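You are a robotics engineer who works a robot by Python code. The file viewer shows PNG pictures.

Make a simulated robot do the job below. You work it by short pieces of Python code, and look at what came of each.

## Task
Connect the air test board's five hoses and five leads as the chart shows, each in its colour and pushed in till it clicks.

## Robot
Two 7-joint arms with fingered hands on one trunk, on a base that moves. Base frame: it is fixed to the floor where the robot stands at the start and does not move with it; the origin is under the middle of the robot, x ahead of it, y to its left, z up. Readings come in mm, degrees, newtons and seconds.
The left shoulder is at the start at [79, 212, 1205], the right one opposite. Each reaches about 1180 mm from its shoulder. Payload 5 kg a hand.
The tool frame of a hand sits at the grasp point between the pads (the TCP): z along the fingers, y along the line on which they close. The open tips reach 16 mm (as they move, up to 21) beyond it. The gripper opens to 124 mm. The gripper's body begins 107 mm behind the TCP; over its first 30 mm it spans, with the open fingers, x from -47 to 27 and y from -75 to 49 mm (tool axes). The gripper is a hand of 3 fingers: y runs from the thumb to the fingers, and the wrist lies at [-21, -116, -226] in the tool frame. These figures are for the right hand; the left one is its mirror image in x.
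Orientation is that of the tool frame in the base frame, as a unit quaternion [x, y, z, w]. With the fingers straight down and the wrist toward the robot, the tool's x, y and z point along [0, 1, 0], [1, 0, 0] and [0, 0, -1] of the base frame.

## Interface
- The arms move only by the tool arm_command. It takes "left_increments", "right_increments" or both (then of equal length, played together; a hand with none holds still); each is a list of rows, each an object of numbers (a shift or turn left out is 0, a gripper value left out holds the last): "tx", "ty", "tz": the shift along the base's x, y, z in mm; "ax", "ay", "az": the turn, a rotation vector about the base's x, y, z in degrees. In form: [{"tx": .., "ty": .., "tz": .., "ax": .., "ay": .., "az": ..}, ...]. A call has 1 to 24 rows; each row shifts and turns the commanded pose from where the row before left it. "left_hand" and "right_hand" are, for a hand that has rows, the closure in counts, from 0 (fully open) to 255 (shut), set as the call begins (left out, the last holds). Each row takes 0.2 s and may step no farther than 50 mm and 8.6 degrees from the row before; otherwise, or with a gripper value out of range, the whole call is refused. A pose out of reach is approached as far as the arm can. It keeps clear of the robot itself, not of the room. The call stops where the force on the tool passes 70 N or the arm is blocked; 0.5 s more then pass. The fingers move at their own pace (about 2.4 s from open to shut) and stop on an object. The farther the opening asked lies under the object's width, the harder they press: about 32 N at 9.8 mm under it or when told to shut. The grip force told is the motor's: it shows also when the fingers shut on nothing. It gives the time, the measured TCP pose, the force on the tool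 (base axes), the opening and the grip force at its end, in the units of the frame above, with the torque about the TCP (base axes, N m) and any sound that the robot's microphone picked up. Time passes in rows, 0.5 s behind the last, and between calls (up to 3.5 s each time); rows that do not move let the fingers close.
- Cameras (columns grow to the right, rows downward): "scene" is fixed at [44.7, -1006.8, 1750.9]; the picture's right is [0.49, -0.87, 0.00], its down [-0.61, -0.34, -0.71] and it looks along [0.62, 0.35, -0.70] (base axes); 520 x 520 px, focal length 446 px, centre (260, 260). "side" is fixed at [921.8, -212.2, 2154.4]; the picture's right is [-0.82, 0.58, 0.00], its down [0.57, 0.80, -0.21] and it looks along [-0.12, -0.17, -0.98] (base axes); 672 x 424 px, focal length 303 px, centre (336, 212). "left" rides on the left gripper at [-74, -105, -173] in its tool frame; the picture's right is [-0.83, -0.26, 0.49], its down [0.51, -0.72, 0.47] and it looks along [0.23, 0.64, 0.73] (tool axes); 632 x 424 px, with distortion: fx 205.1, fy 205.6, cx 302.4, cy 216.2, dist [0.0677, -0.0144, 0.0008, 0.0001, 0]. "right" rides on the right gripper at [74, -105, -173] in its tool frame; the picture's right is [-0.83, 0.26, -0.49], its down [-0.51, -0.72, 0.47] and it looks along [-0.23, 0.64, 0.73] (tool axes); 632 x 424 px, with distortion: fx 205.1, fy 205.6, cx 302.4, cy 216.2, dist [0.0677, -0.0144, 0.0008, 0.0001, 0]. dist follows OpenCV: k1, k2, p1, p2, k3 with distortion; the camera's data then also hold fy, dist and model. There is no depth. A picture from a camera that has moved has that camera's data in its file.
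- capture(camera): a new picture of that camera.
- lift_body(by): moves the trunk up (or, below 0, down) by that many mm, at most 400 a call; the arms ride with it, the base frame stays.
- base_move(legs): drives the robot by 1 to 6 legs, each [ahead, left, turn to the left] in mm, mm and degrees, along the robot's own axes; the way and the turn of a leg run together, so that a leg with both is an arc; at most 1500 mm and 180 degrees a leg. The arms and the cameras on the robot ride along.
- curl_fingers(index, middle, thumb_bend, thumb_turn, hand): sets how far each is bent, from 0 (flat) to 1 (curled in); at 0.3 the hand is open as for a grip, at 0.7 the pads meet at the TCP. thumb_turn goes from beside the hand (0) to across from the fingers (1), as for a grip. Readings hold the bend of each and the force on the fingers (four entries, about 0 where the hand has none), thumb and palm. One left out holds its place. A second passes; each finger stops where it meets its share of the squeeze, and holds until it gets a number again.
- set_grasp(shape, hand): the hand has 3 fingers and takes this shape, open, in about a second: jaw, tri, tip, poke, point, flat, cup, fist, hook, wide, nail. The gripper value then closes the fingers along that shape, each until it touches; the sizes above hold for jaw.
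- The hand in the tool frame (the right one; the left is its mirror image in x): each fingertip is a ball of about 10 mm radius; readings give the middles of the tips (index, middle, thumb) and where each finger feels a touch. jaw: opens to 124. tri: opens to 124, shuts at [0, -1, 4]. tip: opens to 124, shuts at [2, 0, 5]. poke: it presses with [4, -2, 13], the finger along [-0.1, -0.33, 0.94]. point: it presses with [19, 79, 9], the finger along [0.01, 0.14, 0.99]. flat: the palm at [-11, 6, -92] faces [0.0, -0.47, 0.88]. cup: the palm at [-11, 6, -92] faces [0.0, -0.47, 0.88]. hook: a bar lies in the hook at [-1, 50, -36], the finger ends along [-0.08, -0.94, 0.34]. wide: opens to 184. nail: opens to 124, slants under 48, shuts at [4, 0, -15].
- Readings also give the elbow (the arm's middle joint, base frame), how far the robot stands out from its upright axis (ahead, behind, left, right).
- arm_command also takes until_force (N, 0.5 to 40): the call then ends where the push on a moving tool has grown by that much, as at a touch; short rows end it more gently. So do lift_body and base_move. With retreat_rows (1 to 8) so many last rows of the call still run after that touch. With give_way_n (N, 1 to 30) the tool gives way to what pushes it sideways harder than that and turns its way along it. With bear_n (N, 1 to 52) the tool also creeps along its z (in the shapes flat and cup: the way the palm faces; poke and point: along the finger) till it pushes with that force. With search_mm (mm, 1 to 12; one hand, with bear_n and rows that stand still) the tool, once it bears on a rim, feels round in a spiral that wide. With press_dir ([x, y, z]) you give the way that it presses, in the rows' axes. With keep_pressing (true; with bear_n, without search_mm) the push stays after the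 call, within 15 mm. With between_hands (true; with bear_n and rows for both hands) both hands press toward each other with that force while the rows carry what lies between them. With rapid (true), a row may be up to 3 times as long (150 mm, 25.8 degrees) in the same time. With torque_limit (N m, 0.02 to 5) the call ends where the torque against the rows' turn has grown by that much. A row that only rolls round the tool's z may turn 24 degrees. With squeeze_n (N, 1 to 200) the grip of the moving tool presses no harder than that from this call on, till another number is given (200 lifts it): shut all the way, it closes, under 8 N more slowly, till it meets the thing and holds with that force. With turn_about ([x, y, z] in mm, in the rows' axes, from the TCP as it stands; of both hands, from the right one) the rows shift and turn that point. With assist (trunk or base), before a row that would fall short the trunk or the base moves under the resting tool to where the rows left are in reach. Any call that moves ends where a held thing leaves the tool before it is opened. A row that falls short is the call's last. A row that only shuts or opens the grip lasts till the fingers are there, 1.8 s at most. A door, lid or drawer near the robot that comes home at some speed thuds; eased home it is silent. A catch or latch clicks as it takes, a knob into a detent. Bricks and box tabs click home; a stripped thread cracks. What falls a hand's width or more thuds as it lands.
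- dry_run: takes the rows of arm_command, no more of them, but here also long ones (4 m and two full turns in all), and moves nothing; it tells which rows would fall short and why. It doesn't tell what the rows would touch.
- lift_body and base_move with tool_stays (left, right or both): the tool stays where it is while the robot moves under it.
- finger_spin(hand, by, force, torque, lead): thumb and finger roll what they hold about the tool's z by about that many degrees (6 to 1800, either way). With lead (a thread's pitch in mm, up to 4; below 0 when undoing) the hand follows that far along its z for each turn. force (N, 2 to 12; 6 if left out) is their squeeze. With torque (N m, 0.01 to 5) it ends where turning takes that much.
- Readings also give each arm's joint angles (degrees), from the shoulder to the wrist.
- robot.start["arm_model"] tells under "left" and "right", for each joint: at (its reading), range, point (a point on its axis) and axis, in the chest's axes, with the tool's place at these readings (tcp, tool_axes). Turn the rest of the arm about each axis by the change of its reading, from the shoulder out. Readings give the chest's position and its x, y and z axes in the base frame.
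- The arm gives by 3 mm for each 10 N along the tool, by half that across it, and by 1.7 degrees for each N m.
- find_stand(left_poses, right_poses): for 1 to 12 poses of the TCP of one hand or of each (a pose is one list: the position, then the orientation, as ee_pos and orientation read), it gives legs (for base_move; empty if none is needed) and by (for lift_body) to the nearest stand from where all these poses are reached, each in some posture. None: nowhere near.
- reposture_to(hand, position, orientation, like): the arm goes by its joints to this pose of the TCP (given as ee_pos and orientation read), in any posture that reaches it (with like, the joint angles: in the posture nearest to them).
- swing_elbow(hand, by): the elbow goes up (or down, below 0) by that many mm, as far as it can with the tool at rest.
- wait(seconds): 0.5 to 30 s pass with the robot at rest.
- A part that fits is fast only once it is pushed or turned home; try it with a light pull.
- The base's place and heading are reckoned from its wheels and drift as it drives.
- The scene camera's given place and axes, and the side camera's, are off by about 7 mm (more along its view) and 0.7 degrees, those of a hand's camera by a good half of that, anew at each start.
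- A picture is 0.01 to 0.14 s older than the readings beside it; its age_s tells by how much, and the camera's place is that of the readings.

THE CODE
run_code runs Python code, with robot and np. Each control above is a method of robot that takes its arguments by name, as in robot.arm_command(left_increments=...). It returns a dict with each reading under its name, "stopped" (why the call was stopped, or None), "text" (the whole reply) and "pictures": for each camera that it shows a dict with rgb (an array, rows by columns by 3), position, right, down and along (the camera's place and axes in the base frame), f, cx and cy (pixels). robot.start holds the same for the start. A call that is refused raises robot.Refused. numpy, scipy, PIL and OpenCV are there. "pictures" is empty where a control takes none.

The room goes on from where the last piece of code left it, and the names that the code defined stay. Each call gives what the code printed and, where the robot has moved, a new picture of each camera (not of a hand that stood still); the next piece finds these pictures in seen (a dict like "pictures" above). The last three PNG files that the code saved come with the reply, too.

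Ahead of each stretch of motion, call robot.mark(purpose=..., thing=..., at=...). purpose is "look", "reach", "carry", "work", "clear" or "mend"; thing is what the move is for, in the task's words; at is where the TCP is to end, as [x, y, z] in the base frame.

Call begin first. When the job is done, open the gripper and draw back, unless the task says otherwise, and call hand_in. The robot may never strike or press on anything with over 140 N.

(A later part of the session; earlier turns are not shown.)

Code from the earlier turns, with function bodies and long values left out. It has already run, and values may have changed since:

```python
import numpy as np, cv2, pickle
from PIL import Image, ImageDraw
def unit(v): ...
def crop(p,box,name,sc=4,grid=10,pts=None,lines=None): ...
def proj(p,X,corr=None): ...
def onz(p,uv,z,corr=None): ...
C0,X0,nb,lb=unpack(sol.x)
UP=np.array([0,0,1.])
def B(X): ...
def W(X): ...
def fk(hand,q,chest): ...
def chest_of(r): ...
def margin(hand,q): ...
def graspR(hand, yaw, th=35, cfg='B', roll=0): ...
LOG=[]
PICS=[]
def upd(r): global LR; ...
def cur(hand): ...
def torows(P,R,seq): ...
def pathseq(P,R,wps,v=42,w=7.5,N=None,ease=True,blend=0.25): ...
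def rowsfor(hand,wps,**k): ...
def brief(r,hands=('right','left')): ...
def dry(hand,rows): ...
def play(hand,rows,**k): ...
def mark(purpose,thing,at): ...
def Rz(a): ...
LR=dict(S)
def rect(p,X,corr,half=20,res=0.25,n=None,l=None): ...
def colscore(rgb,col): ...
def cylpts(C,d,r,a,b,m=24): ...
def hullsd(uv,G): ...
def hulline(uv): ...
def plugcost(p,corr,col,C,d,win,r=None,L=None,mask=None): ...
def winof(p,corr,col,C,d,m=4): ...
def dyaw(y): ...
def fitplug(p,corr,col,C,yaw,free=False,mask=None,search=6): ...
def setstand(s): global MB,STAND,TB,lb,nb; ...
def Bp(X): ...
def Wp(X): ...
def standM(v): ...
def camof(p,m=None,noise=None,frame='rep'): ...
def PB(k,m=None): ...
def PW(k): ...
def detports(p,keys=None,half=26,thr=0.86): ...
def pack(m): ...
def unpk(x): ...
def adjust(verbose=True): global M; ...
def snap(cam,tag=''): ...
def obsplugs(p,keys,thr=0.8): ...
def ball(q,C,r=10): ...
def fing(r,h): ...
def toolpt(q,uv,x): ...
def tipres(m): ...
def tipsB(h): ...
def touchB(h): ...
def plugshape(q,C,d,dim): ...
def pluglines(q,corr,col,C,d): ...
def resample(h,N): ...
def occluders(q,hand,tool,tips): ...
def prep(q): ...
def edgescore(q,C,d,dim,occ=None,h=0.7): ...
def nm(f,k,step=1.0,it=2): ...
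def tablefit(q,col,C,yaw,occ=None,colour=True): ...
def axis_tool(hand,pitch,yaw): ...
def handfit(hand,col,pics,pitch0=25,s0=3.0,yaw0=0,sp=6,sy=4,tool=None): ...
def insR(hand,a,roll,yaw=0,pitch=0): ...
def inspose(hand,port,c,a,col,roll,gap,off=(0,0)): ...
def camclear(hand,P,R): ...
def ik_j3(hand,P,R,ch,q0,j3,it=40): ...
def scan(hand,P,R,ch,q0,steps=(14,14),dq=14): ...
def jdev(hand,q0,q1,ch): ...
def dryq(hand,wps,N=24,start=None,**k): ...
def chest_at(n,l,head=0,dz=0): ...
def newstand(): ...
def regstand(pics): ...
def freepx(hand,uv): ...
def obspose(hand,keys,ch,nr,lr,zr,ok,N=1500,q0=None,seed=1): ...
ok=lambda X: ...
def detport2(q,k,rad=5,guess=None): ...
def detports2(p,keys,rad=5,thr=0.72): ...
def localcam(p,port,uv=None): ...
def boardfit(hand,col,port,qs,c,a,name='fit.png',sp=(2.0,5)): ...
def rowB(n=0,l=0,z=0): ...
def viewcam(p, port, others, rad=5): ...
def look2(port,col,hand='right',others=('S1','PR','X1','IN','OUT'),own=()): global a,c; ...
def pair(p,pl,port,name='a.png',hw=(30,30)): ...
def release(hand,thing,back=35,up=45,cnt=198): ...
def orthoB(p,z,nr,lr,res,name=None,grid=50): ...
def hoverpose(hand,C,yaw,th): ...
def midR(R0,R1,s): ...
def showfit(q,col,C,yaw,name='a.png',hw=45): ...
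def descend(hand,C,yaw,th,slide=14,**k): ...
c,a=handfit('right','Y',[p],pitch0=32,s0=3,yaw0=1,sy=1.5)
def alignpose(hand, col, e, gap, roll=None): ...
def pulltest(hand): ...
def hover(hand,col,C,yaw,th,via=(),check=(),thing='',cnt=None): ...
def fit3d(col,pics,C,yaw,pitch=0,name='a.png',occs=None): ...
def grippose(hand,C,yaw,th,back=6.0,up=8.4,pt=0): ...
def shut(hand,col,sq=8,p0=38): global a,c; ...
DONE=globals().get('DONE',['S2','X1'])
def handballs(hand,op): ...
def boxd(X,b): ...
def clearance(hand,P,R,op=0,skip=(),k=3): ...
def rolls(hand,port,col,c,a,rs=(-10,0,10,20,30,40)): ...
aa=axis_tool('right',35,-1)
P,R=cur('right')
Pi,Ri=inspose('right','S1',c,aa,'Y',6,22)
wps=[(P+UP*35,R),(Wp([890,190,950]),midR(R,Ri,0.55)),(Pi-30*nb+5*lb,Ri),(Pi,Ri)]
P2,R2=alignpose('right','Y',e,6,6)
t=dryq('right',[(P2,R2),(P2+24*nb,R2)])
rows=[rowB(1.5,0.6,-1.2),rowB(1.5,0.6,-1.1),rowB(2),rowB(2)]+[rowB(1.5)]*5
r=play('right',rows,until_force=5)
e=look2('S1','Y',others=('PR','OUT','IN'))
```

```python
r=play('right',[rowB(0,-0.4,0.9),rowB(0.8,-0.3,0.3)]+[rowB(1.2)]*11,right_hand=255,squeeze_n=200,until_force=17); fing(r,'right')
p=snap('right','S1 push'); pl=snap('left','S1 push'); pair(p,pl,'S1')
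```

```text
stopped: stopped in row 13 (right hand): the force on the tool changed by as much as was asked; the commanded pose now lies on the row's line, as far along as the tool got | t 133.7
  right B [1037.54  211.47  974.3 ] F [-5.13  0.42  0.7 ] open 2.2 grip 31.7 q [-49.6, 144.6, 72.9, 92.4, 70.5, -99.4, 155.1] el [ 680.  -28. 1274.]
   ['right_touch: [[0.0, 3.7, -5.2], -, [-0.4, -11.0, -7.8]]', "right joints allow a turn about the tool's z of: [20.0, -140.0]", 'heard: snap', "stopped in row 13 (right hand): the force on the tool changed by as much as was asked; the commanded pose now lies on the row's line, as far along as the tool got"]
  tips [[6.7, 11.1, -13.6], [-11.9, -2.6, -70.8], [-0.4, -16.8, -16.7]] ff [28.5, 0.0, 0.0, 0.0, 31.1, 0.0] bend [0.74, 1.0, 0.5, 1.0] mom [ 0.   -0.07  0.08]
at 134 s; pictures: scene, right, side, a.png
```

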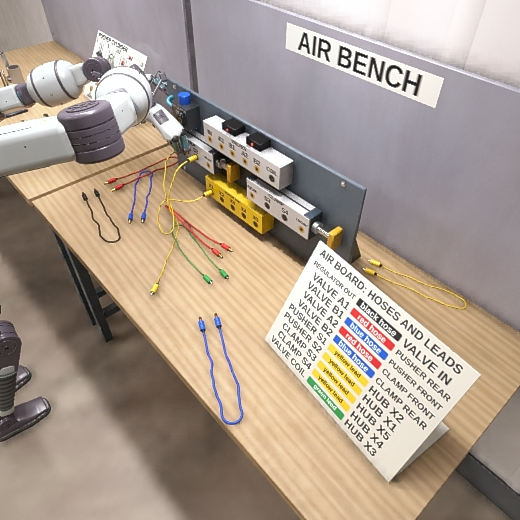

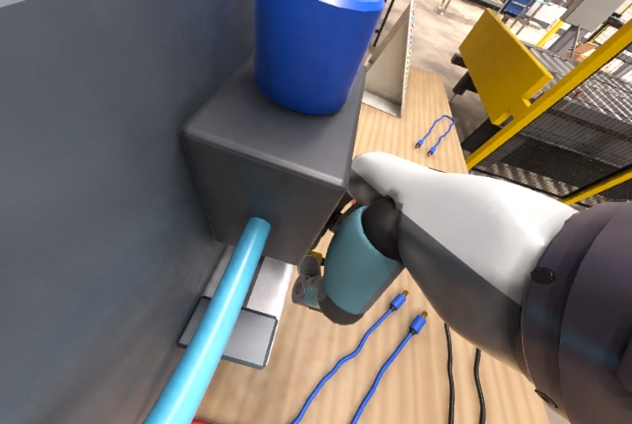

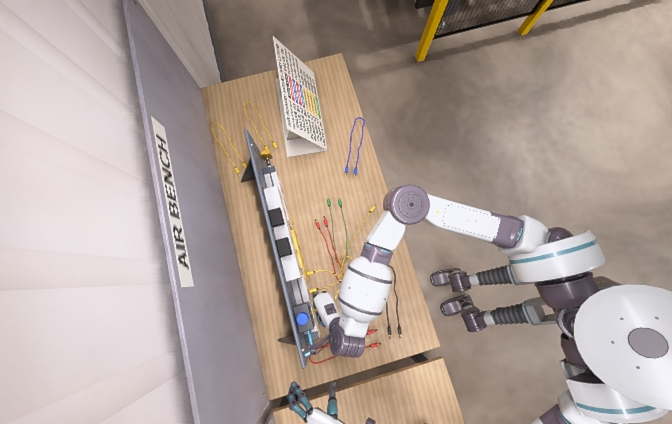

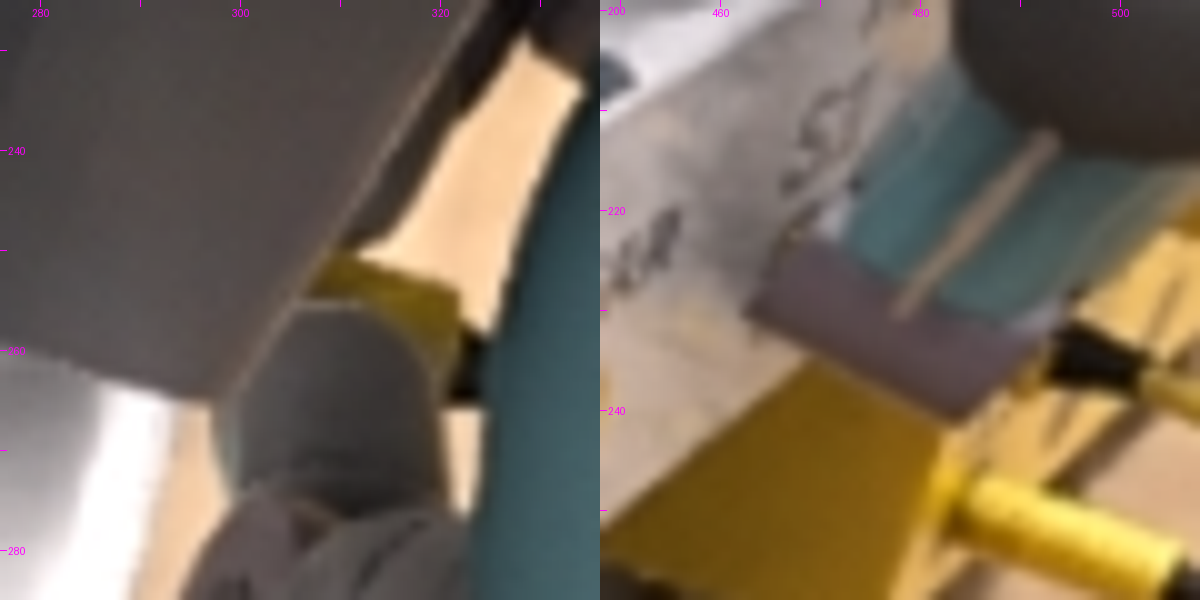

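```python
f=pulltest('right')
if f>1.5:
    DONE.append('S1'); r=release('right','second yellow lead in PUSHER S1',back=50,up=45); fing(r,'right')
p=snap('right','after S1'); pc=snap('scene'); ps=snap('side'); pl=snap('left')
crop(pc,(130,150,280,300),'a.png',6.5)
```

```text
stopped: None | t 135.0
  right B [1035.08  210.93  974.4 ] F [ 1.88  3.1  -1.3 ] open 2.3 grip 32.3 q [-49.4, 144.4, 72.9, 92.9, 70.6, -99.5, 155.3] el [ 681.  -29. 1274.]
   ['left_mean force: [0.13, 0.19, -0.29]', 'right_mean force: [1.9, 1.6, -0.9]', 'right_touch: [[1.0, 4.4, -6.0], -, [1.3, -10.0, -7.7]]', "right joints allow a turn about the tool's z of: [20.0, -140.0]"]
  PULL 1.3
at 135 s; pictures: scene, side, a.png
```

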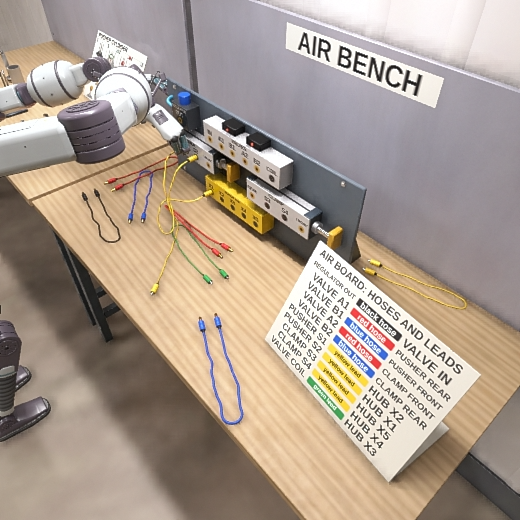

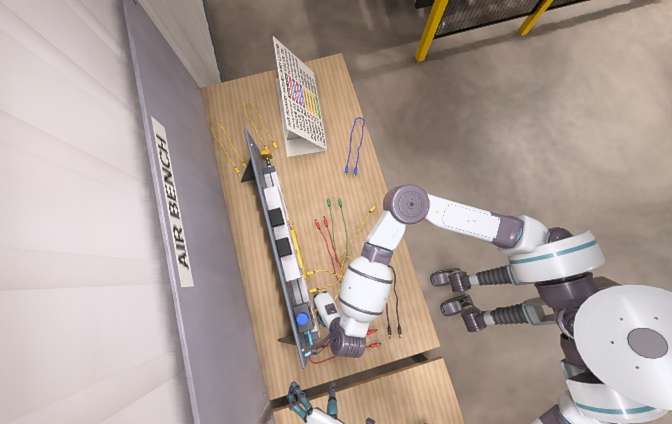

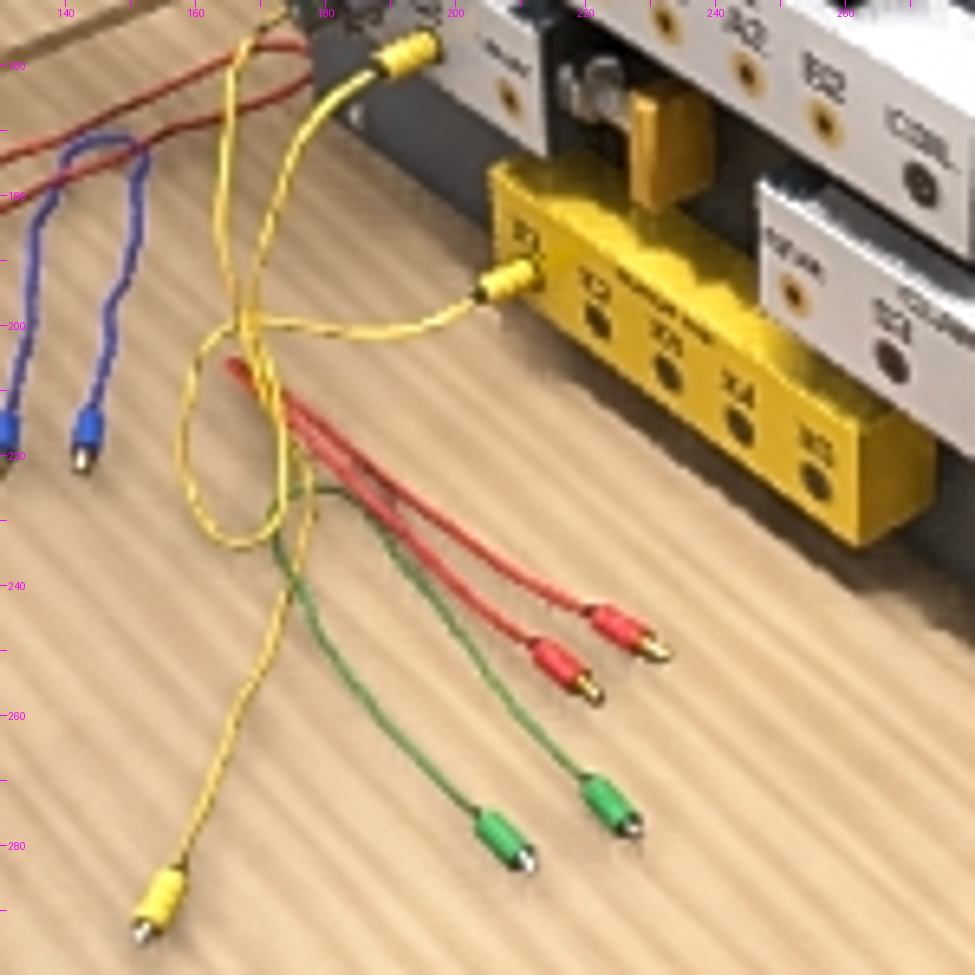

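```python
def pulltest(hand,N=4.0):
    F=-B(LR[hand+'_force'])[0]; n=int(np.ceil((0.45*(max(F,-2)+N)+3.0)/1.2))
    r=play(hand,[rowB(-1.2)]*n,until_force=float(max(2,F+N))); ok=bool(r['stopped']) and 'force' in r['stopped']; print('  PULL held' if ok else '  PULL ?'); return ok
ok=pulltest('right')
if ok:
    DONE.append('S1'); r=release('right','second yellow lead in PUSHER S1',back=50,up=45); fing(r,'right')
p=snap('right','after S1'); pc=snap('scene'); ps=snap('side'); pl=snap('left')
u=proj(camof(pl),PW('S1')); crop(pl,(u[0]-40,u[1]-40,u[0]+160,u[1]+150),'a.png',4.5)
```

```text
stopped: stopped in row 4 (right hand): the force on the tool changed by as much as was asked; the commanded pose now lies on the row's line, as far along as the tool got | t 136.3
  right B [1032.67  211.14  973.8 ] F [-0.58  2.55 -1.2 ] open 1.6 grip 32.1 q [-49.4, 144.4, 72.7, 93.1, 70.8, -99.5, 155.4] el [ 681.  -29. 1274.]
   ['right_touch: [[2.3, 3.5, -6.6], -, [3.2, -9.4, -7.5]]', "right joints allow a turn about the tool's z of: [20.0, -140.0]", "stopped in row 4 (right hand): the force on the tool changed by as much as was asked; the commanded pose now lies on the row's line, as far along as the tool got"]
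  PULL held
stopped: None | t 141.4
  right B [ 964.98  206.14 1018.9 ] F [ 0.53  0.61 -0.3 ] open 29.5 grip 0.1 q [-44.9, 139.2, 73.9, 105.1, 74.1, -104.6, 160.4] el [ 653.  -63. 1300.]
   ["right joints allow a turn about the tool's z of: [10.0, -130.0]"]
  tips [[3.8, 24.5, -15.2], [-12.2, -4.5, -57.0], [3.5, -25.3, -16.7]] ff [0.0, 0.0, 0.0, 0.0, 0.0, 0.0] bend [0.71, 0.93, 0.5, 1.0] mom [-0.02 -0.04  0.01]
at 141 s; pictures: scene, right, side, a.png
```

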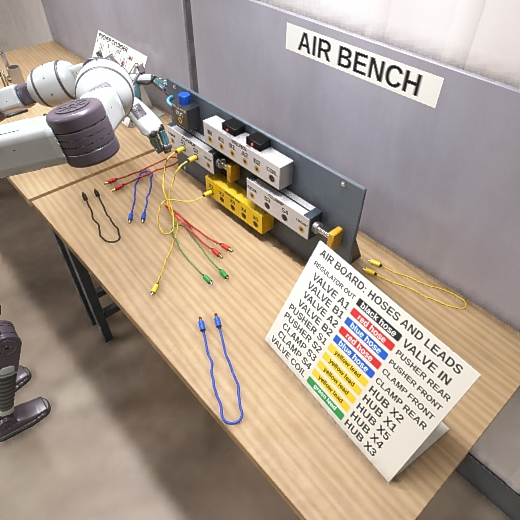

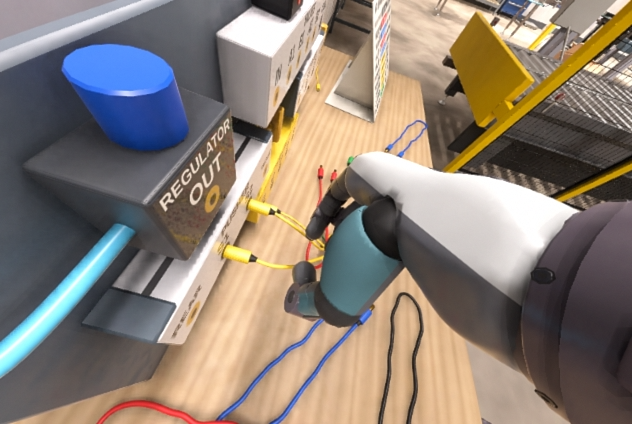

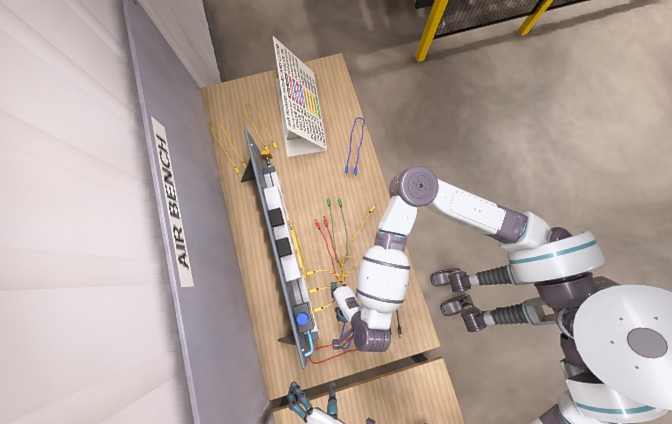

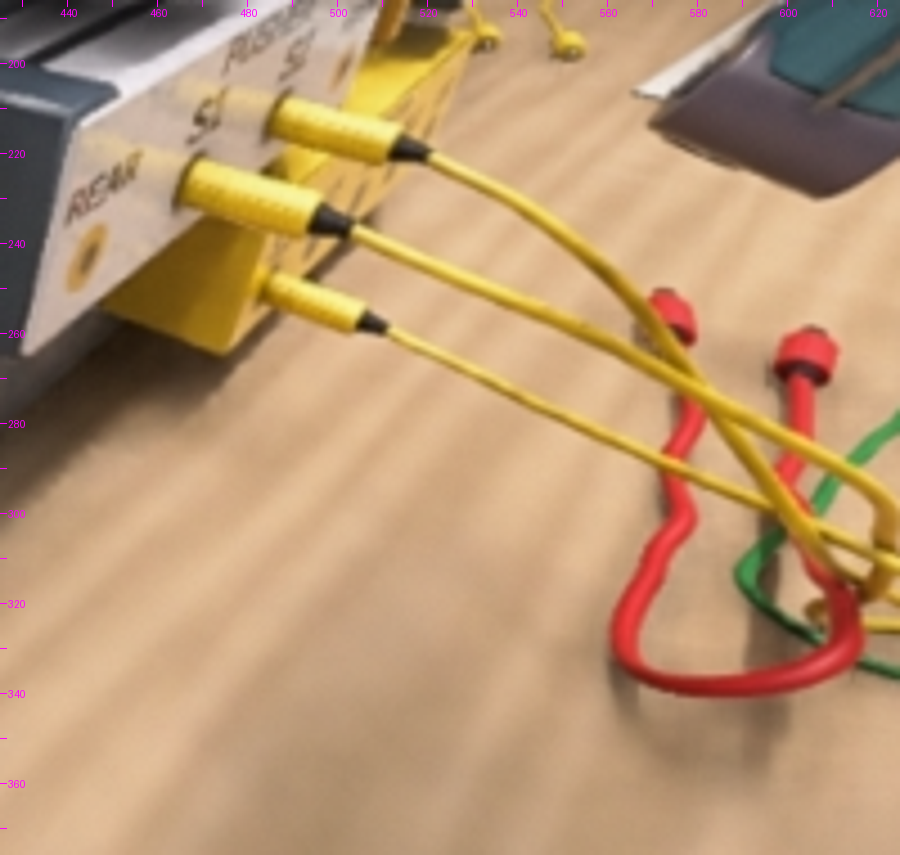

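```python
q=camof(ps); Cb=onz(q,np.array([372.5,209.5]),827.5); Cb,yb,s=fitplug(q,None,'Y',Cb,205); print(Bp(Cb),yb,s)
Cb2,yb2,s=fitplug(camof(pc),None,'Y',Cb,yb); print(Bp(Cb2),yb2,s)
yb=(yb+yb2)/2; Cb=(Cb+Cb2)/2
aa=axis_tool('right',30,-3); rolls('right','X2','Y',np.array([4,-3.3,-5]),aa,(10,20,30))
Pi,Ri=inspose('right','X2',np.array([4,-3.3,-5]),aa,'Y',22,-12)
res=hover('right','Y',Cb,yb,43,via=[(880,120,1020,graspR('right',60,25)),(780,-20,970,graspR('right',140,33))],
   check=[(Wp([760,-120,900]),graspR('right',110,35)),(Wp([900,-40,900]),Ri),(Pi,Ri)],thing='second yellow lead, other plug')
```

```text
[ 702.68 -125.86  827.5 ] 214.7859762286806 0.8789509350185201
[ 701.18 -130.88  827.5 ] 217.39836407691266 0.8334224261319775
roll 10 shut [(5.3, 'hub', 'index'), (9.6, 'X1', 'thumb'), (12.6, 'valves', 'cam')] open [(5.7, 'hub', 'index'), (7.3, 'X1', 'thumb')]
roll 20 shut [(5.3, 'hub', 'index'), (11.5, 'valves', 'cam'), (17.1, 'X1', 'thumb')] open [(5.7, 'hub', 'index'), (11.5, 'valves', 'cam')]
roll 30 shut [(5.3, 'hub', 'index'), (11.5, 'valves', 'cam'), (24.5, 'X1', 'thumb')] open [(5.7, 'hub', 'index'), (11.5, 'valves', 'cam')]
every row is in reach
stopped: None | t 148.3
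  right B [736.28 -92.44 883.9 ] F [ 0.16  0.16 -0.1 ] open 29.2 grip 0.0 q [-44.5, 125.5, 40.4, 79.5, 131.5, -106.5, -99.1] el [ 571. -156. 1266.]
   ["right joints allow a turn about the tool's z of: [260.0, -70.0]"]
plug [ 735.03 -101.64  827.5 ] 60.3 0
at 148 s; pictures: scene, right, side, a.png
```

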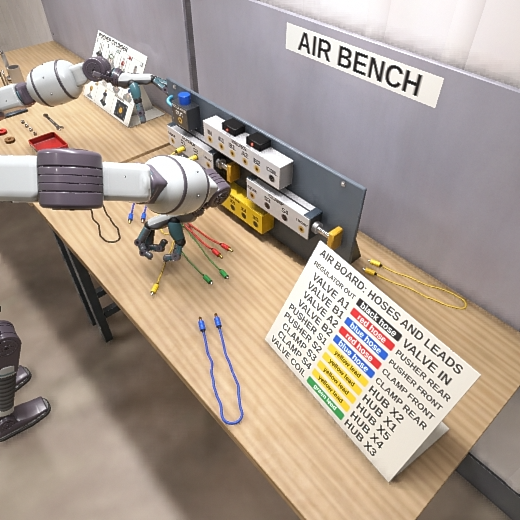

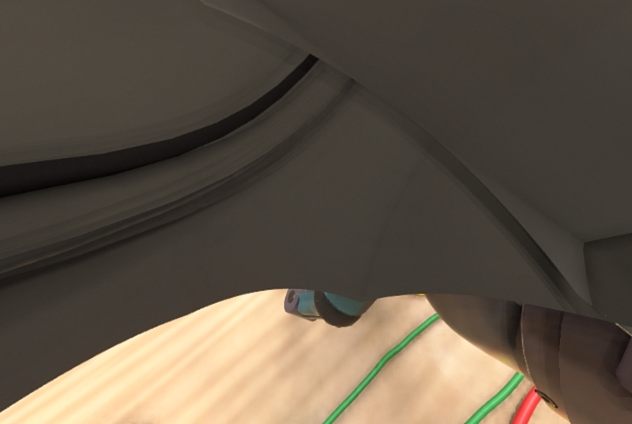

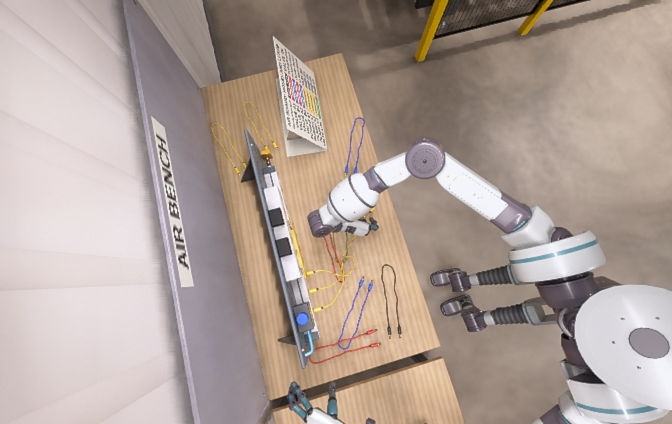

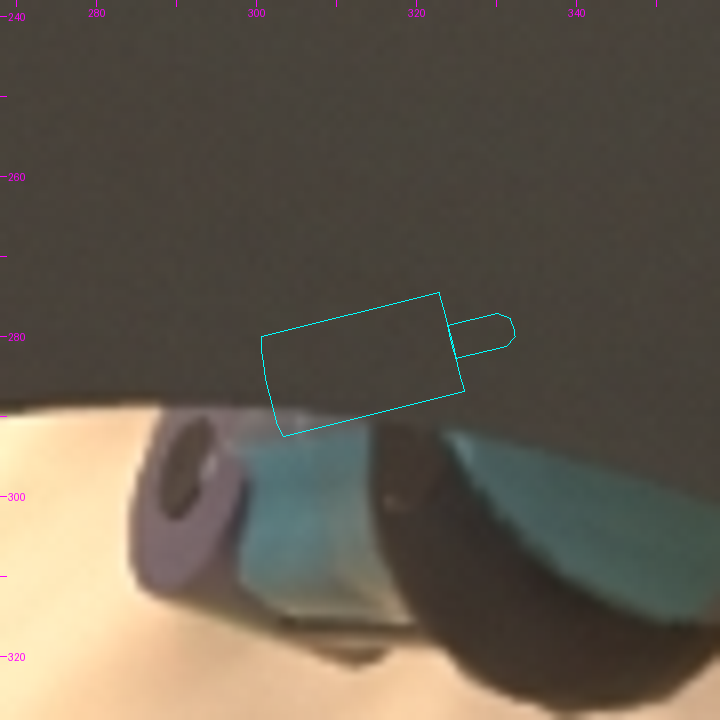

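```python
def camarm(hand,q,ch):
    P,R,pts,axs=fk(hand,q,ch); cam=P+R@np.array([77*(1 if hand=='right' else -1),-113,-182.]); w=pts[5]; u=unit(pts[4]-w)
    s=(cam-w)@u; rad=np.linalg.norm(cam-w-s*u); return round(s),round(rad)
ch=chest_of(LR); P,R=cur('right'); q0=np.array(LR['right_joint angles']); print(camarm('right',q0,ch))
for k,q_,el in scan('right',P,R,ch,q0,(9,9),20): print('  ',np.round(q_),np.round(el),camarm('right',q_,ch))
for k in LOG:
    if 'right_joint angles' in k and abs(k['right_joint angles'][5])>95: print(k['right_joint angles'],camarm('right',k['right_joint angles'],chest_of(k)))
```

```text
(100, 40)
   [-115.  135.  160.   80.   85. -152.  -80.] [ 505. -120.  950.] (79, 73)
   [-110.  128.  147.   80.   94. -145.  -80.] [ 502. -153.  994.] (88, 61)
   [-102.  123.  132.   80.  101. -137.  -81.] [ 504. -175. 1039.] (95, 50)
   [ -93.  120.  117.   80.  106. -131.  -83.] [ 509. -187. 1080.] (99, 41)
   [ -83.  118.  102.   80.  111. -126.  -86.] [ 516. -194. 1118.] (102, 34)
   [ -73.  118.   86.   80.  116. -121.  -88.] [ 525. -195. 1154.] (104, 29)
   [ -62.  119.   71.   80.  120. -117.  -91.] [ 536. -191. 1189.] (104, 28)
   [ -53.  121.   55.   80.  125. -112.  -95.] [ 550. -182. 1226.] (103, 32)
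   [ -44.  125.   40.   80.  132. -106.  -99.] [ 568. -164. 1266.] (100, 40)
   [ -38.  131.   26.   80.  139. -101. -105.] [ 591. -136. 1305.] (94, 51)
   [ -34.  139.   13.   80.  148.  -96. -112.] [ 619.  -96. 1340.] (86, 65)
   [ -33.  147.    2.   80.  157.  -92. -120.] [ 649.  -45. 1365.] (75, 77)
   [ -33.  156.   -9.   80.  168.  -89. -129.] [ 678.   13. 1376.] (61, 89)
   [ -36.  164.  -20.   80.  179.  -88. -138.] [ 705.   73. 1370.] (46, 97)
   [ -40.  172.  -30.   80.  190.  -88. -147.] [ 726.  132. 1349.] (32, 103)
   [ -45.  179.  -41.   80.  201.  -91. -157.] [ 742.  186. 1314.] (18, 106)
   [ -51.  185.  -52.   80.  211.  -95. -165.] [ 750.  230. 1268.] (6, 107)
[20.4, 85.5, 66.9, 129.5, 100.9, -107.7, 37.4] (-28, 104)
[20.4, 85.5, 66.9, 129.5, 100.9, -107.7, 37.4] (-28, 104)
[20.4, 85.5, 66.9, 129.5, 100.9, -107.7, 37.4] (-28, 104)
[-52.6, 138.2, 74.4, 108.8, 53.3, -99.4, 171.7] (-31, 103)
[-49.5, 143.1, 73.6, 95.6, 70.6, -100.7, 156.7] (-53, 93)
[-49.7, 144.0, 73.2, 93.9, 70.4, -100.0, 156.0] (-55, 93)
[-49.6, 144.6, 72.9, 92.4, 70.5, -99.4, 155.1] (-56, 92)
[-49.4, 144.4, 72.9, 92.9, 70.6, -99.5, 155.3] (-56, 92)
[-49.4, 144.4, 72.7, 93.1, 70.8, -99.5, 155.4] (-56, 92)
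[-44.9, 139.2, 73.9, 105.1, 74.1, -104.6, 160.4] (-44, 98)
[-44.5, 125.5, 40.4, 79.5, 131.5, -106.5, -99.1] (100, 40)
at 148 s; pictures: none, as the robot has not moved
```

```python
cL=np.array([-4,-3.3,-5]); aL=axis_tool('left',28,-3)
sv=list(DONE); DONE[:]=sv+['X3']
for ro in (-10,-5,0,5,10,20):
    P,R=inspose('left','X2',cL,aL,'Y',ro,-12); f=lambda op:[x for x in clearance('left',P,R,op,k=6) if x[1] in('X1','X3')]; print(ro,f(0),f(0.6))
DONE[:]=sv
pc=snap('scene'); ps=snap('side')
hv=[k for k in PICS if k['tag']=='Y1b shut'][0]; crop(hv,(0,230,260,424),'a.png',4)
lf=[k for k in PICS if k['cam']=='left' and k['tag']=='st1'][0]
for k,uv in ((hv,(190,330)),(hv,(215,372))): print('toe',Bp(onz(camof(k),np.array(uv,float),30)))
for uv in ((420,58),(522,33)): print('fence post',Bp(onz(camof(ps),np.array(uv,float),0)))
g=[k for k in PICS if k['tag']=='after S1' and k['cam']=='right'][-1]; crop(g,(300,0,460,140),'b.png',6)
g2=[k for k in PICS if k['tag']=='S1' and k['cam']=='right'][0]; crop(g2,(320,0,480,140),'c.png',6)
print(Bp(np.r_[LR['robot x, y, heading'][:2],0]))
```

```text
-10 [(-4.3, 'X3', 'thumb'), (13.2, 'X1', 'index')] [(-8.3, 'X3', 'thumb'), (9.1, 'X1', 'index')]
-5 [(-1.1, 'X3', 'thumb'), (10.2, 'X1', 'index')] [(-4.4, 'X3', 'thumb'), (5.4, 'X1', 'index')]
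0 [(2.5, 'X3', 'thumb'), (7.2, 'X1', 'index')] [(-0.4, 'X3', 'thumb'), (1.8, 'X1', 'index')]
5 [(3.8, 'X1', 'index'), (6.1, 'X3', 'thumb')] [(-1.4, 'X1', 'index'), (3.8, 'X3', 'thumb')]
10 [(0.2, 'X1', 'index'), (9.9, 'X3', 'thumb')] [(-5.0, 'X1', 'index'), (7.9, 'X3', 'thumb')]
20 [(-7.6, 'X1', 'index'), (17.4, 'X3', 'thumb')] [(-12.8, 'X1', 'index'), (16.2, 'X3', 'thumb')]
toe [265.24 540.29  30.  ]
toe [299.92 319.32  30.  ]
fence post [ -208.51 -1372.59     0.  ]
fence post [-1106.29 -1363.84     0.  ]
[199.21 424.36   0.  ]
at 148 s; pictures: a.png, b.png, c.png
```

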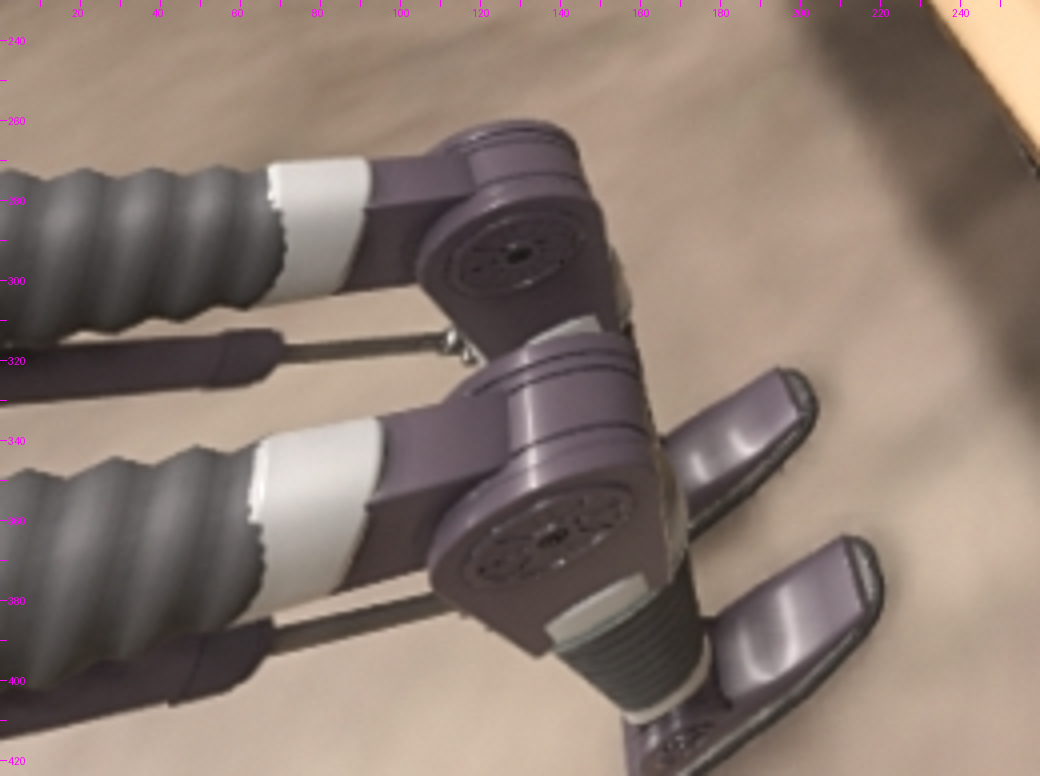

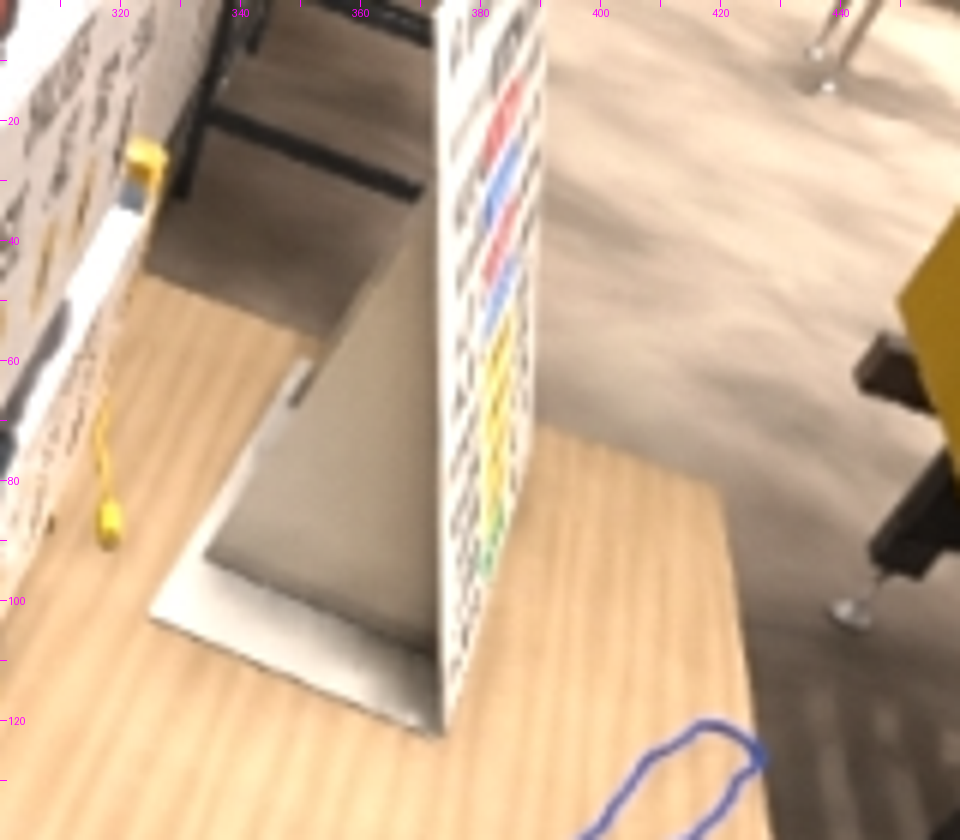

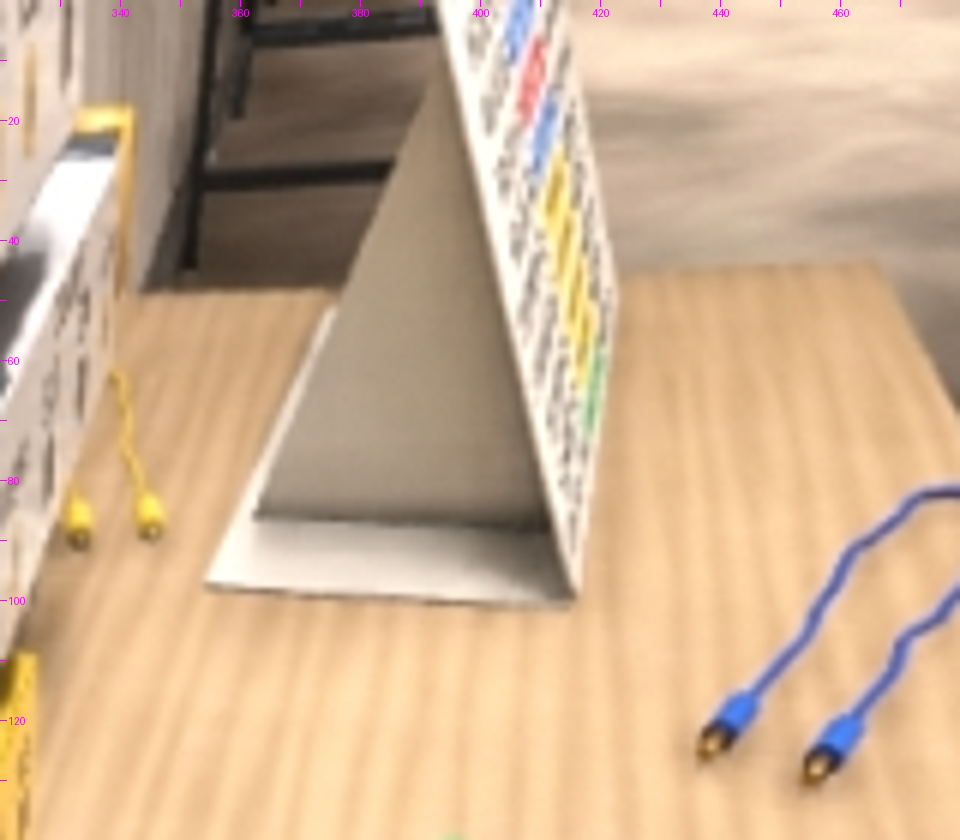

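```python
R_=[k for k in PICS if k['cam']=='right']
print([(i,k['tag']) for i,k in enumerate(R_)])
A_=[k for k in R_ if k['tag']=='S1'][1]; B_=[k for k in R_ if k['tag']=='after S1'][-1]; C_=[k for k in R_ if k['tag']=='S1'][0]
ims=[np.array(crop(k,(420,0,632,220),None,2.6)) for k in (A_,B_,C_)]
Image.fromarray(np.hstack(ims)).save('a.png')
crop(ps,(380,0,672,120),'b.png',4)
```

```text
[(0, 'start'), (1, 'st1'), (2, 'preY1a'), (3, 'Y1a+18'), (4, 'Y1a closed'), (5, 'nail open'), (6, 'nail at Y1a'), (7, 'nail shut'), (8, 'nail shut'), (9, 'lifted'), (10, 'lift10'), (11, 'sq12'), (12, 'st2'), (13, 'preS2'), (14, 'preS2b'), (15, 'S2-4'), (16, 'S2'), (17, 'S2 push'), (18, 'S2 sq'), (19, 'S2 sq'), (20, 'S2 pull'), (21, 'after S2'), (22, 'hover Y1b'), (23, 'Y1b shut'), (24, 'Y1b up'), (25, 'X1'), (26, 'X1'), (27, 'X1'), (28, 'X1 push'), (29, 'X1 push'), (30, 'after X1'), (31, 'after X1'), (32, 'hover'), (33, 'at plug'), (34, 'shut'), (35, 'S1'), (36, 'S1'), (37, 'S1'), (38, 'S1 push'), (39, 'after S1'), (40, 'after S1'), (41, 'hover')]
at 148 s; pictures: a.png, b.png
```

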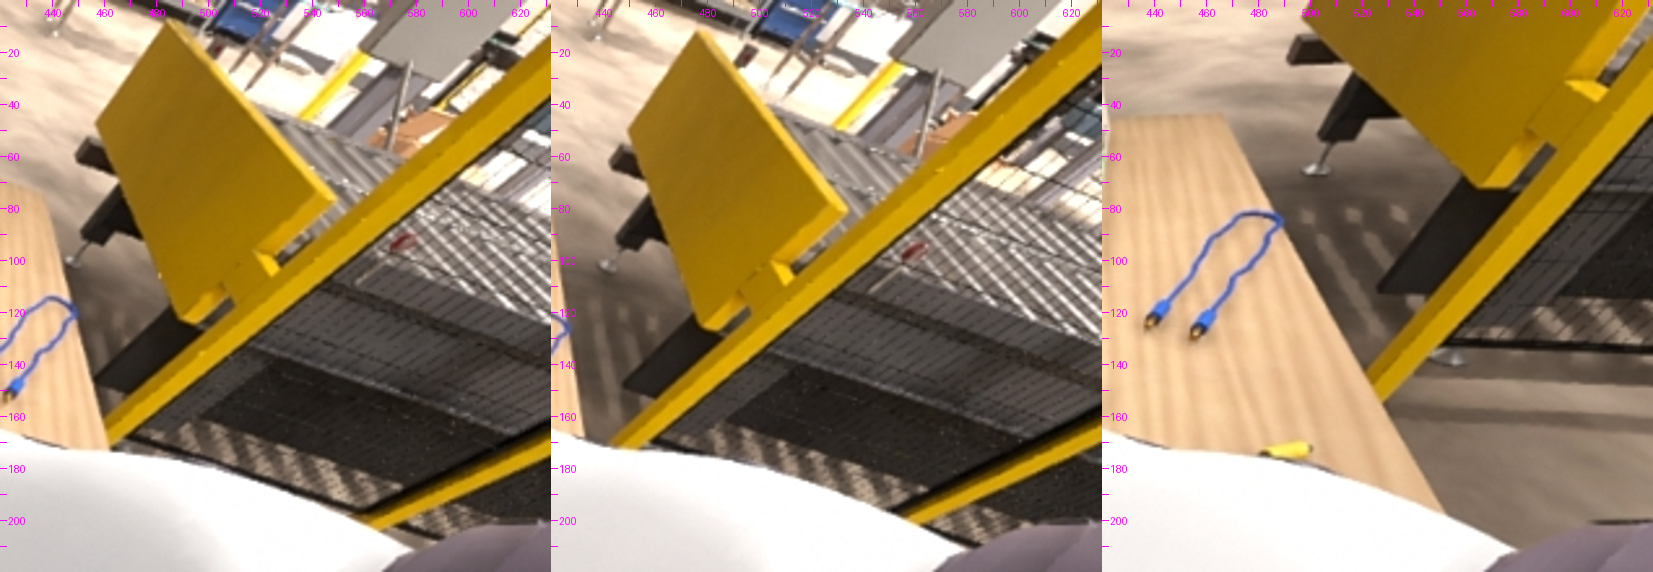

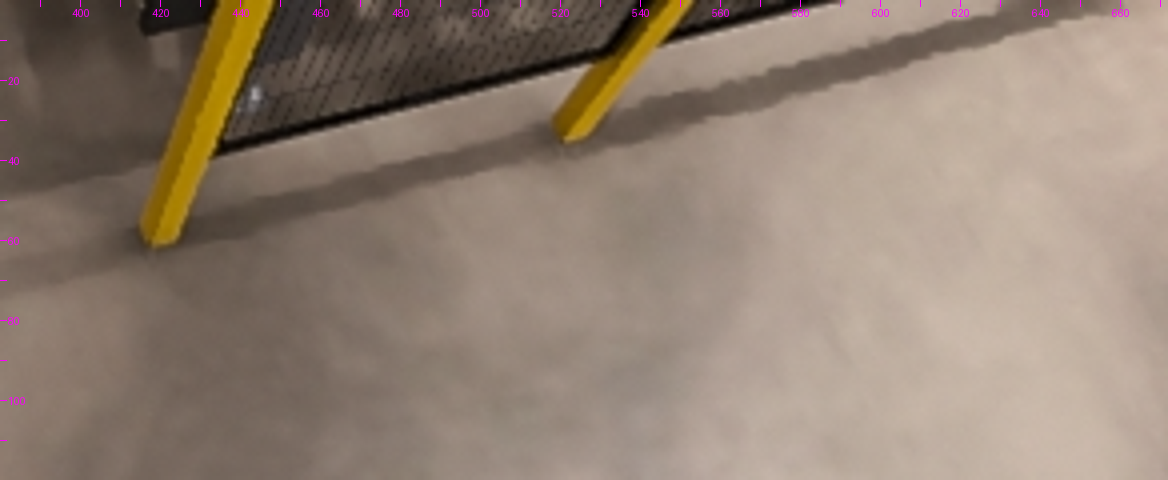

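```python
def best_post(hand,P,R,ch,q0,score=None,steps=(8,8),dq=18):
    out=[]
    for k,q_,el in scan(hand,P,R,ch,q0,steps,dq):
        out.append((score(q_) if score else margin(hand,q_),q_,el))
    return max(out,key=lambda t:t[0])
qL_neg=[120,40,-100,100,60,-85,160]; qL_pos=[120,40,-100,100,-120,85,-20]
for st in ((250,-520,0),(380,-520,0),(380,-600,0)):
    ch=chest_at(*st); print('== stand',st)
    for port,ro in (('X2',0),('X5',0),('S3',0),('S4',15),('CF',20),('COIL',20)):
        P,R=inspose('left',port,cL,aL,'Y',ro,0); m1=best_post('left',P,R,ch,qL_neg); m2=best_post('left',P,R,ch,qL_pos)
        print(port,round(m1[0]),np.round(m1[1]),'|',round(m2[0]),np.round(m2[1]))
    for nm_,C_,y_ in (('Y2b',[700,-128,827.5],-145),('R2',[945,-140,827.5],-85)):
        P,R=grippose('left',Wp(C_),y_,40); m1=best_post('left',P,R,ch,[80,45,-60,110,90,-60,20],steps=(5,5)); print(nm_,round(m1[0]),np.round(m1[1]),np.round(m1[2]),camarm('left',m1[1],ch))
```

```text
== stand (250, -520, 0)
X2 26 [101.  67. -84. 103.  36. -89. 143.] | 26 [ 122.   66. -111.  103. -138.   83.  -30.]
X5 13 [112.  54. -98. 108.  41. -99. 159.] | 24 [ 131.   50. -123.  108. -129.   90.  -12.]
S3 10 [ 129.   50. -106.  111.   54. -103.  162.] | 18 [ 138.   47. -119.  111. -121.   97.  -14.]
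S4 8 [ 116.   49.  -87.  111.   57. -103.  164.] | 25 [ 135.   47. -112.  111. -114.   90.   -9.]
CF 6 [ 105.   43.  -73.  110.   54. -109.  164.] | 26 [ 134.   42. -109.  110. -110.   89.   -5.]
COIL 14 [132.  56. -95. 110.  70. -97. 158.] | 24 [ 142.   54. -108.  110. -106.   91.  -20.]
Y2b 37 [ 23.  77. -10. 106. 127. -72. -38.] [ 349.  158. 1089.] (65, 86)
R2 40 [ 71.  78. -62. 104.  99. -22.  27.] [ 423.  155. 1121.] (-42, 99)
== stand (380, -520, 0)
X2 22 [ 87.  80. -73. 122.  33. -92. 148.] | 21 [ 135.   78. -126.  122. -142.   87.  -24.]
X5 6 [ 100.   64.  -87.  128.   36. -109.  163.] | 16 [ 132.   59. -125.  128. -134.   98.   -4.]
S3 1 [ 129.   58. -107.  130.   55. -111.  171.] | 14 [ 149.   51. -131.  130. -118.   99.   -1.]
S4 1 [ 105.   56.  -75.  131.   56. -114.  171.] | 13 [ 137.   54. -112.  131. -114.   97.    1.]
CF -5 [ 103.   49.  -73.  130.   58. -115.  177.] | 14 [ 135.   49. -109.  130. -111.   95.    7.]
COIL 7 [ 123.   65.  -81.  129.   70. -107.  165.] | 15 [ 145.   64. -106.  129. -105.   97.  -12.]
Y2b 25 [ 103.  100. -106.  119.  137.  -60.  -52.] [ 405.  170. 1211.] (61, 89)
R2 25 [ 104.   93. -105.  119.   98.  -11.   27.] [ 464.  172. 1193.] (-40, 100)
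== stand (380, -600, 0)
X2 28 [ 99.  85. -86. 116.  35. -82. 144.] | 20 [ 136.   84. -125.  116. -144.   80.  -33.]
X5 14 [ 100.   72.  -87.  126.   35. -101.  156.] | 18 [ 123.   71. -113.  126. -141.   96.  -17.]
S3 9 [ 130.   68. -108.  130.   50. -106.  162.] | 14 [ 152.   62. -133.  130. -125.   97.  -11.]
S4 8 [ 105.   66.  -75.  130.   55. -107.  163.] | 14 [ 127.   66. -101.  130. -120.   98.  -12.]
CF 2 [ 104.   60.  -73.  131.   58. -108.  170.] | 13 [ 126.   61.  -98.  131. -116.   98.   -5.]
COIL 16 [135.  74. -95. 127.  70. -99. 156.] | 17 [ 147.   73. -108.  127. -108.   96.  -23.]
Y2b 25 [ 104.  102. -107.  110.  139.  -68.  -59.] [ 390.   88. 1213.] (76, 76)
R2 32 [ 113.   96. -113.  111.  132.  -18.   -8.] [ 438.   92. 1194.] (-23, 105)
at 148 s; pictures: none, as the robot has not moved
```

```python
PLt=Wp([680,745,1040]); RLt=graspR('left',-140,28)
PRt=Wp([690,170,1160]); RRt=graspR('right',95,5)
rl=rowsfor('left',[(Wp([930,520,1060]),midR(cur('left')[1],RLt,0.35)),(PLt,RLt)],N=20)
rr=rowsfor('right',[(cur('right')[0]+UP*90,graspR('right',185,32)),(PRt,RRt)],N=20)
print(max(np.linalg.norm([w['ax'],w['ay'],w['az']]) for w in rl+rr),max(np.linalg.norm([w['tx'],w['ty'],w['tz']]) for w in rl+rr))
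t=robot.dry_run(left_increments=rl,right_increments=rr)['text']; print(t)
if 'every row' in t:
    mark('clear','both hands back for the step to the right',PRt)
    r=upd(robot.arm_command(left_increments=rl,right_increments=rr)); brief(r); print(r['stands out'])
```

```text
6.8370626495431095 29.409178447846603
every row is in reach
left fingertips at the last pose, as now bent (base frame): [[909.0, 413.0, 1040.0], [930.0, 420.0, 1027.0], [867.0, 550.0, 1037.0]]
right fingertips at the last pose, as now bent (base frame): [[737.0, -65.0, 1175.0], [705.0, -78.0, 1215.0], [689.0, -54.0, 1176.0]]
stopped: None | t 152.7
  right B [ 694.54  178.61 1158.3 ] F [-0.33 -0.86 -1.  ] open 29.2 grip 0.0 q [0.0, 101.0, 57.4, 142.8, 88.4, -74.8, 61.4] el [ 356. -243. 1305.]
  left B [ 682.08  754.14 1038.4 ] F [ 0.26 -0.12  0.  ] open 123.7 grip 0.0 q [67.0, 90.0, -34.6, 121.6, 128.7, -64.9, -17.0] el [ 311. 1118. 1208.]
   ["left joints allow a turn about the tool's z of: [100.0, -190.0]", "right joints allow a turn about the tool's z of: [120.0, -230.0]"]
[585.0, 270.0, 769.0, 758.0]
at 153 s; pictures: scene, right, left, side
```

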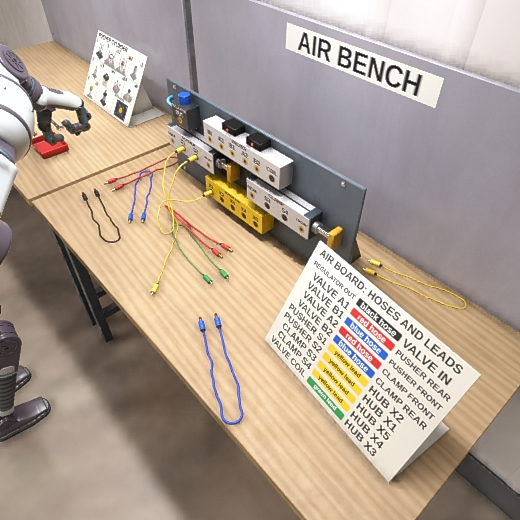

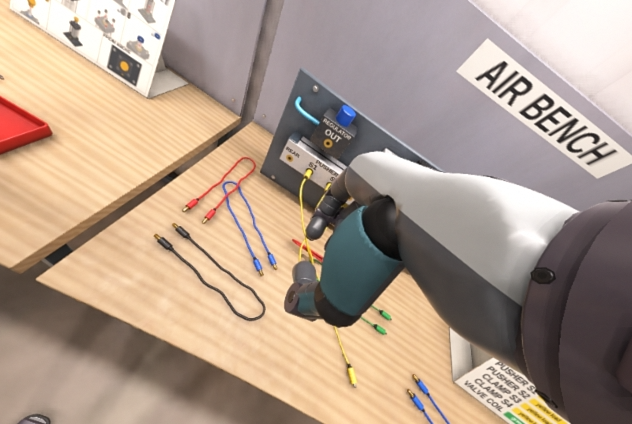

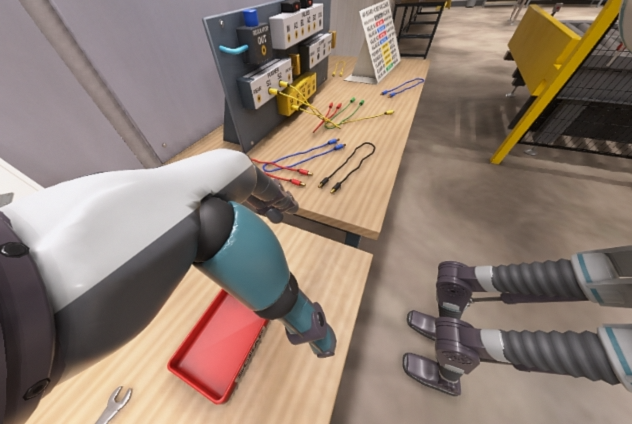

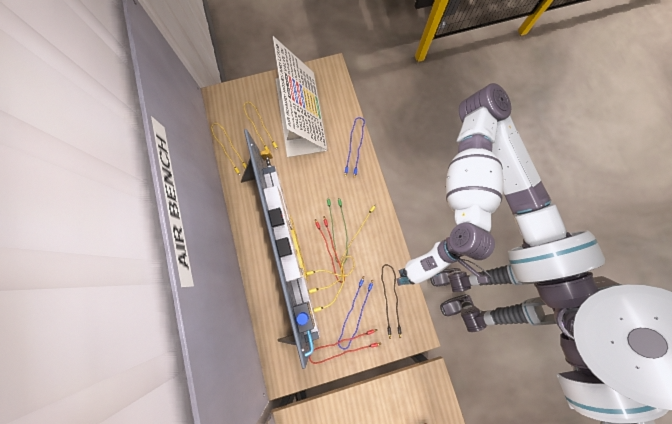

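```python
def gobase(n,l,head=0,**k):
    x,y,h=LR['robot x, y, heading']; tg=Wp([n,l,0])[:2]; dh=np.degrees(np.arctan2(nb[1],nb[0]))+head-h
    d=(Rz(-h)@np.r_[tg-[x,y],0])[:2]
    if abs(dh)<1.5: dh=0; leg=d
    else:
        th=np.radians(dh); leg=np.linalg.solve(np.array([[np.sin(th),-(1-np.cos(th))],[1-np.cos(th),np.sin(th)]])/th,d)
    r=upd(robot.base_move(legs=[[float(leg[0]),float(leg[1]),float(dh)]],**k)); brief(r); newstand(); print('base at',Bp(np.r_[r['robot x, y, heading'][:2],0]),r['robot x, y, heading'][2]); return r
mark('reach','second yellow lead, other plug',Wp([700,-128,830]))
r=gobase(238,-490)
r=upd(robot.set_grasp(shape='nail',hand='left')); fing(r,'left')
p=snap('right','st3'); pl=snap('left','st3'); regstand([p,pl]); print(list(p['obs']),list(pl['obs']))
```

```text
stopped: None | t 161.1
  right B [ 726.29 -756.16 1159.8 ] F [ 0.54 -0.02  0.4 ] open 29.2 grip 0.1 q [0.0, 101.0, 57.4, 142.7, 88.5, -74.8, 61.2] el [  385. -1177.  1303.]
  left B [ 721.94 -182.55 1039.3 ] F [-0.42  0.59  0.  ] open 123.7 grip 0.0 q [67.0, 89.9, -34.6, 121.6, 128.6, -65.0, -16.8] el [ 352.  190. 1205.]
base at [ 234.53 -506.08    0.  ] -19.6
  tips [[-1.4, 71.1, 2.6], [13.8, -3.8, -52.6], [0.2, -71.6, 1.3]] ff [0.0, 0.0, 0.0, 0.0, 0.1, 0.0] bend [0.31, 0.91, 0.3, 0.97] mom [ 0.01  0.   -0.01]
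Traceback (most recent call last):
  File "code76", line 12, in <module>
    p=snap('right','st3'); pl=snap('left','st3'); regstand([p,pl]); print(list(p['obs']),list(pl['obs']))
                                                  ~~~~~~~~^^^^^^^^
  File "code36", line 11, in regstand
    o=least_squares(f,M['stand'][STAND],loss='soft_l1'); M['stand'][STAND]=o.x; setstand(STAND)
  File "code36", line 10, in f
    return np.concatenate([((proj(camof(p_,m,None,'B'),np.array([PB(k) for k in p_['obs']]))-np.array(list(p_['obs'].values())))/0.3).ravel() for p_ in pics if p_['obs']])
           ~~~~~~~~~~~~~~^^^^^^^^^^^^^^^^^^^^^^^^^^^^^^^^^^^^^^^^^^^^^^^^^^^^^^^^^^^^^^^^^^^^^^^^^^^^^^^^^^^^^^^^^^^^^^^^^^^^^^^^^^^^^^^^^^^^^^^^^^^^^^^^^^^^^^^^^^^^^^^^^^
ValueError: need at least one array to concatenate
at 162 s; pictures: scene, right, left, side
```

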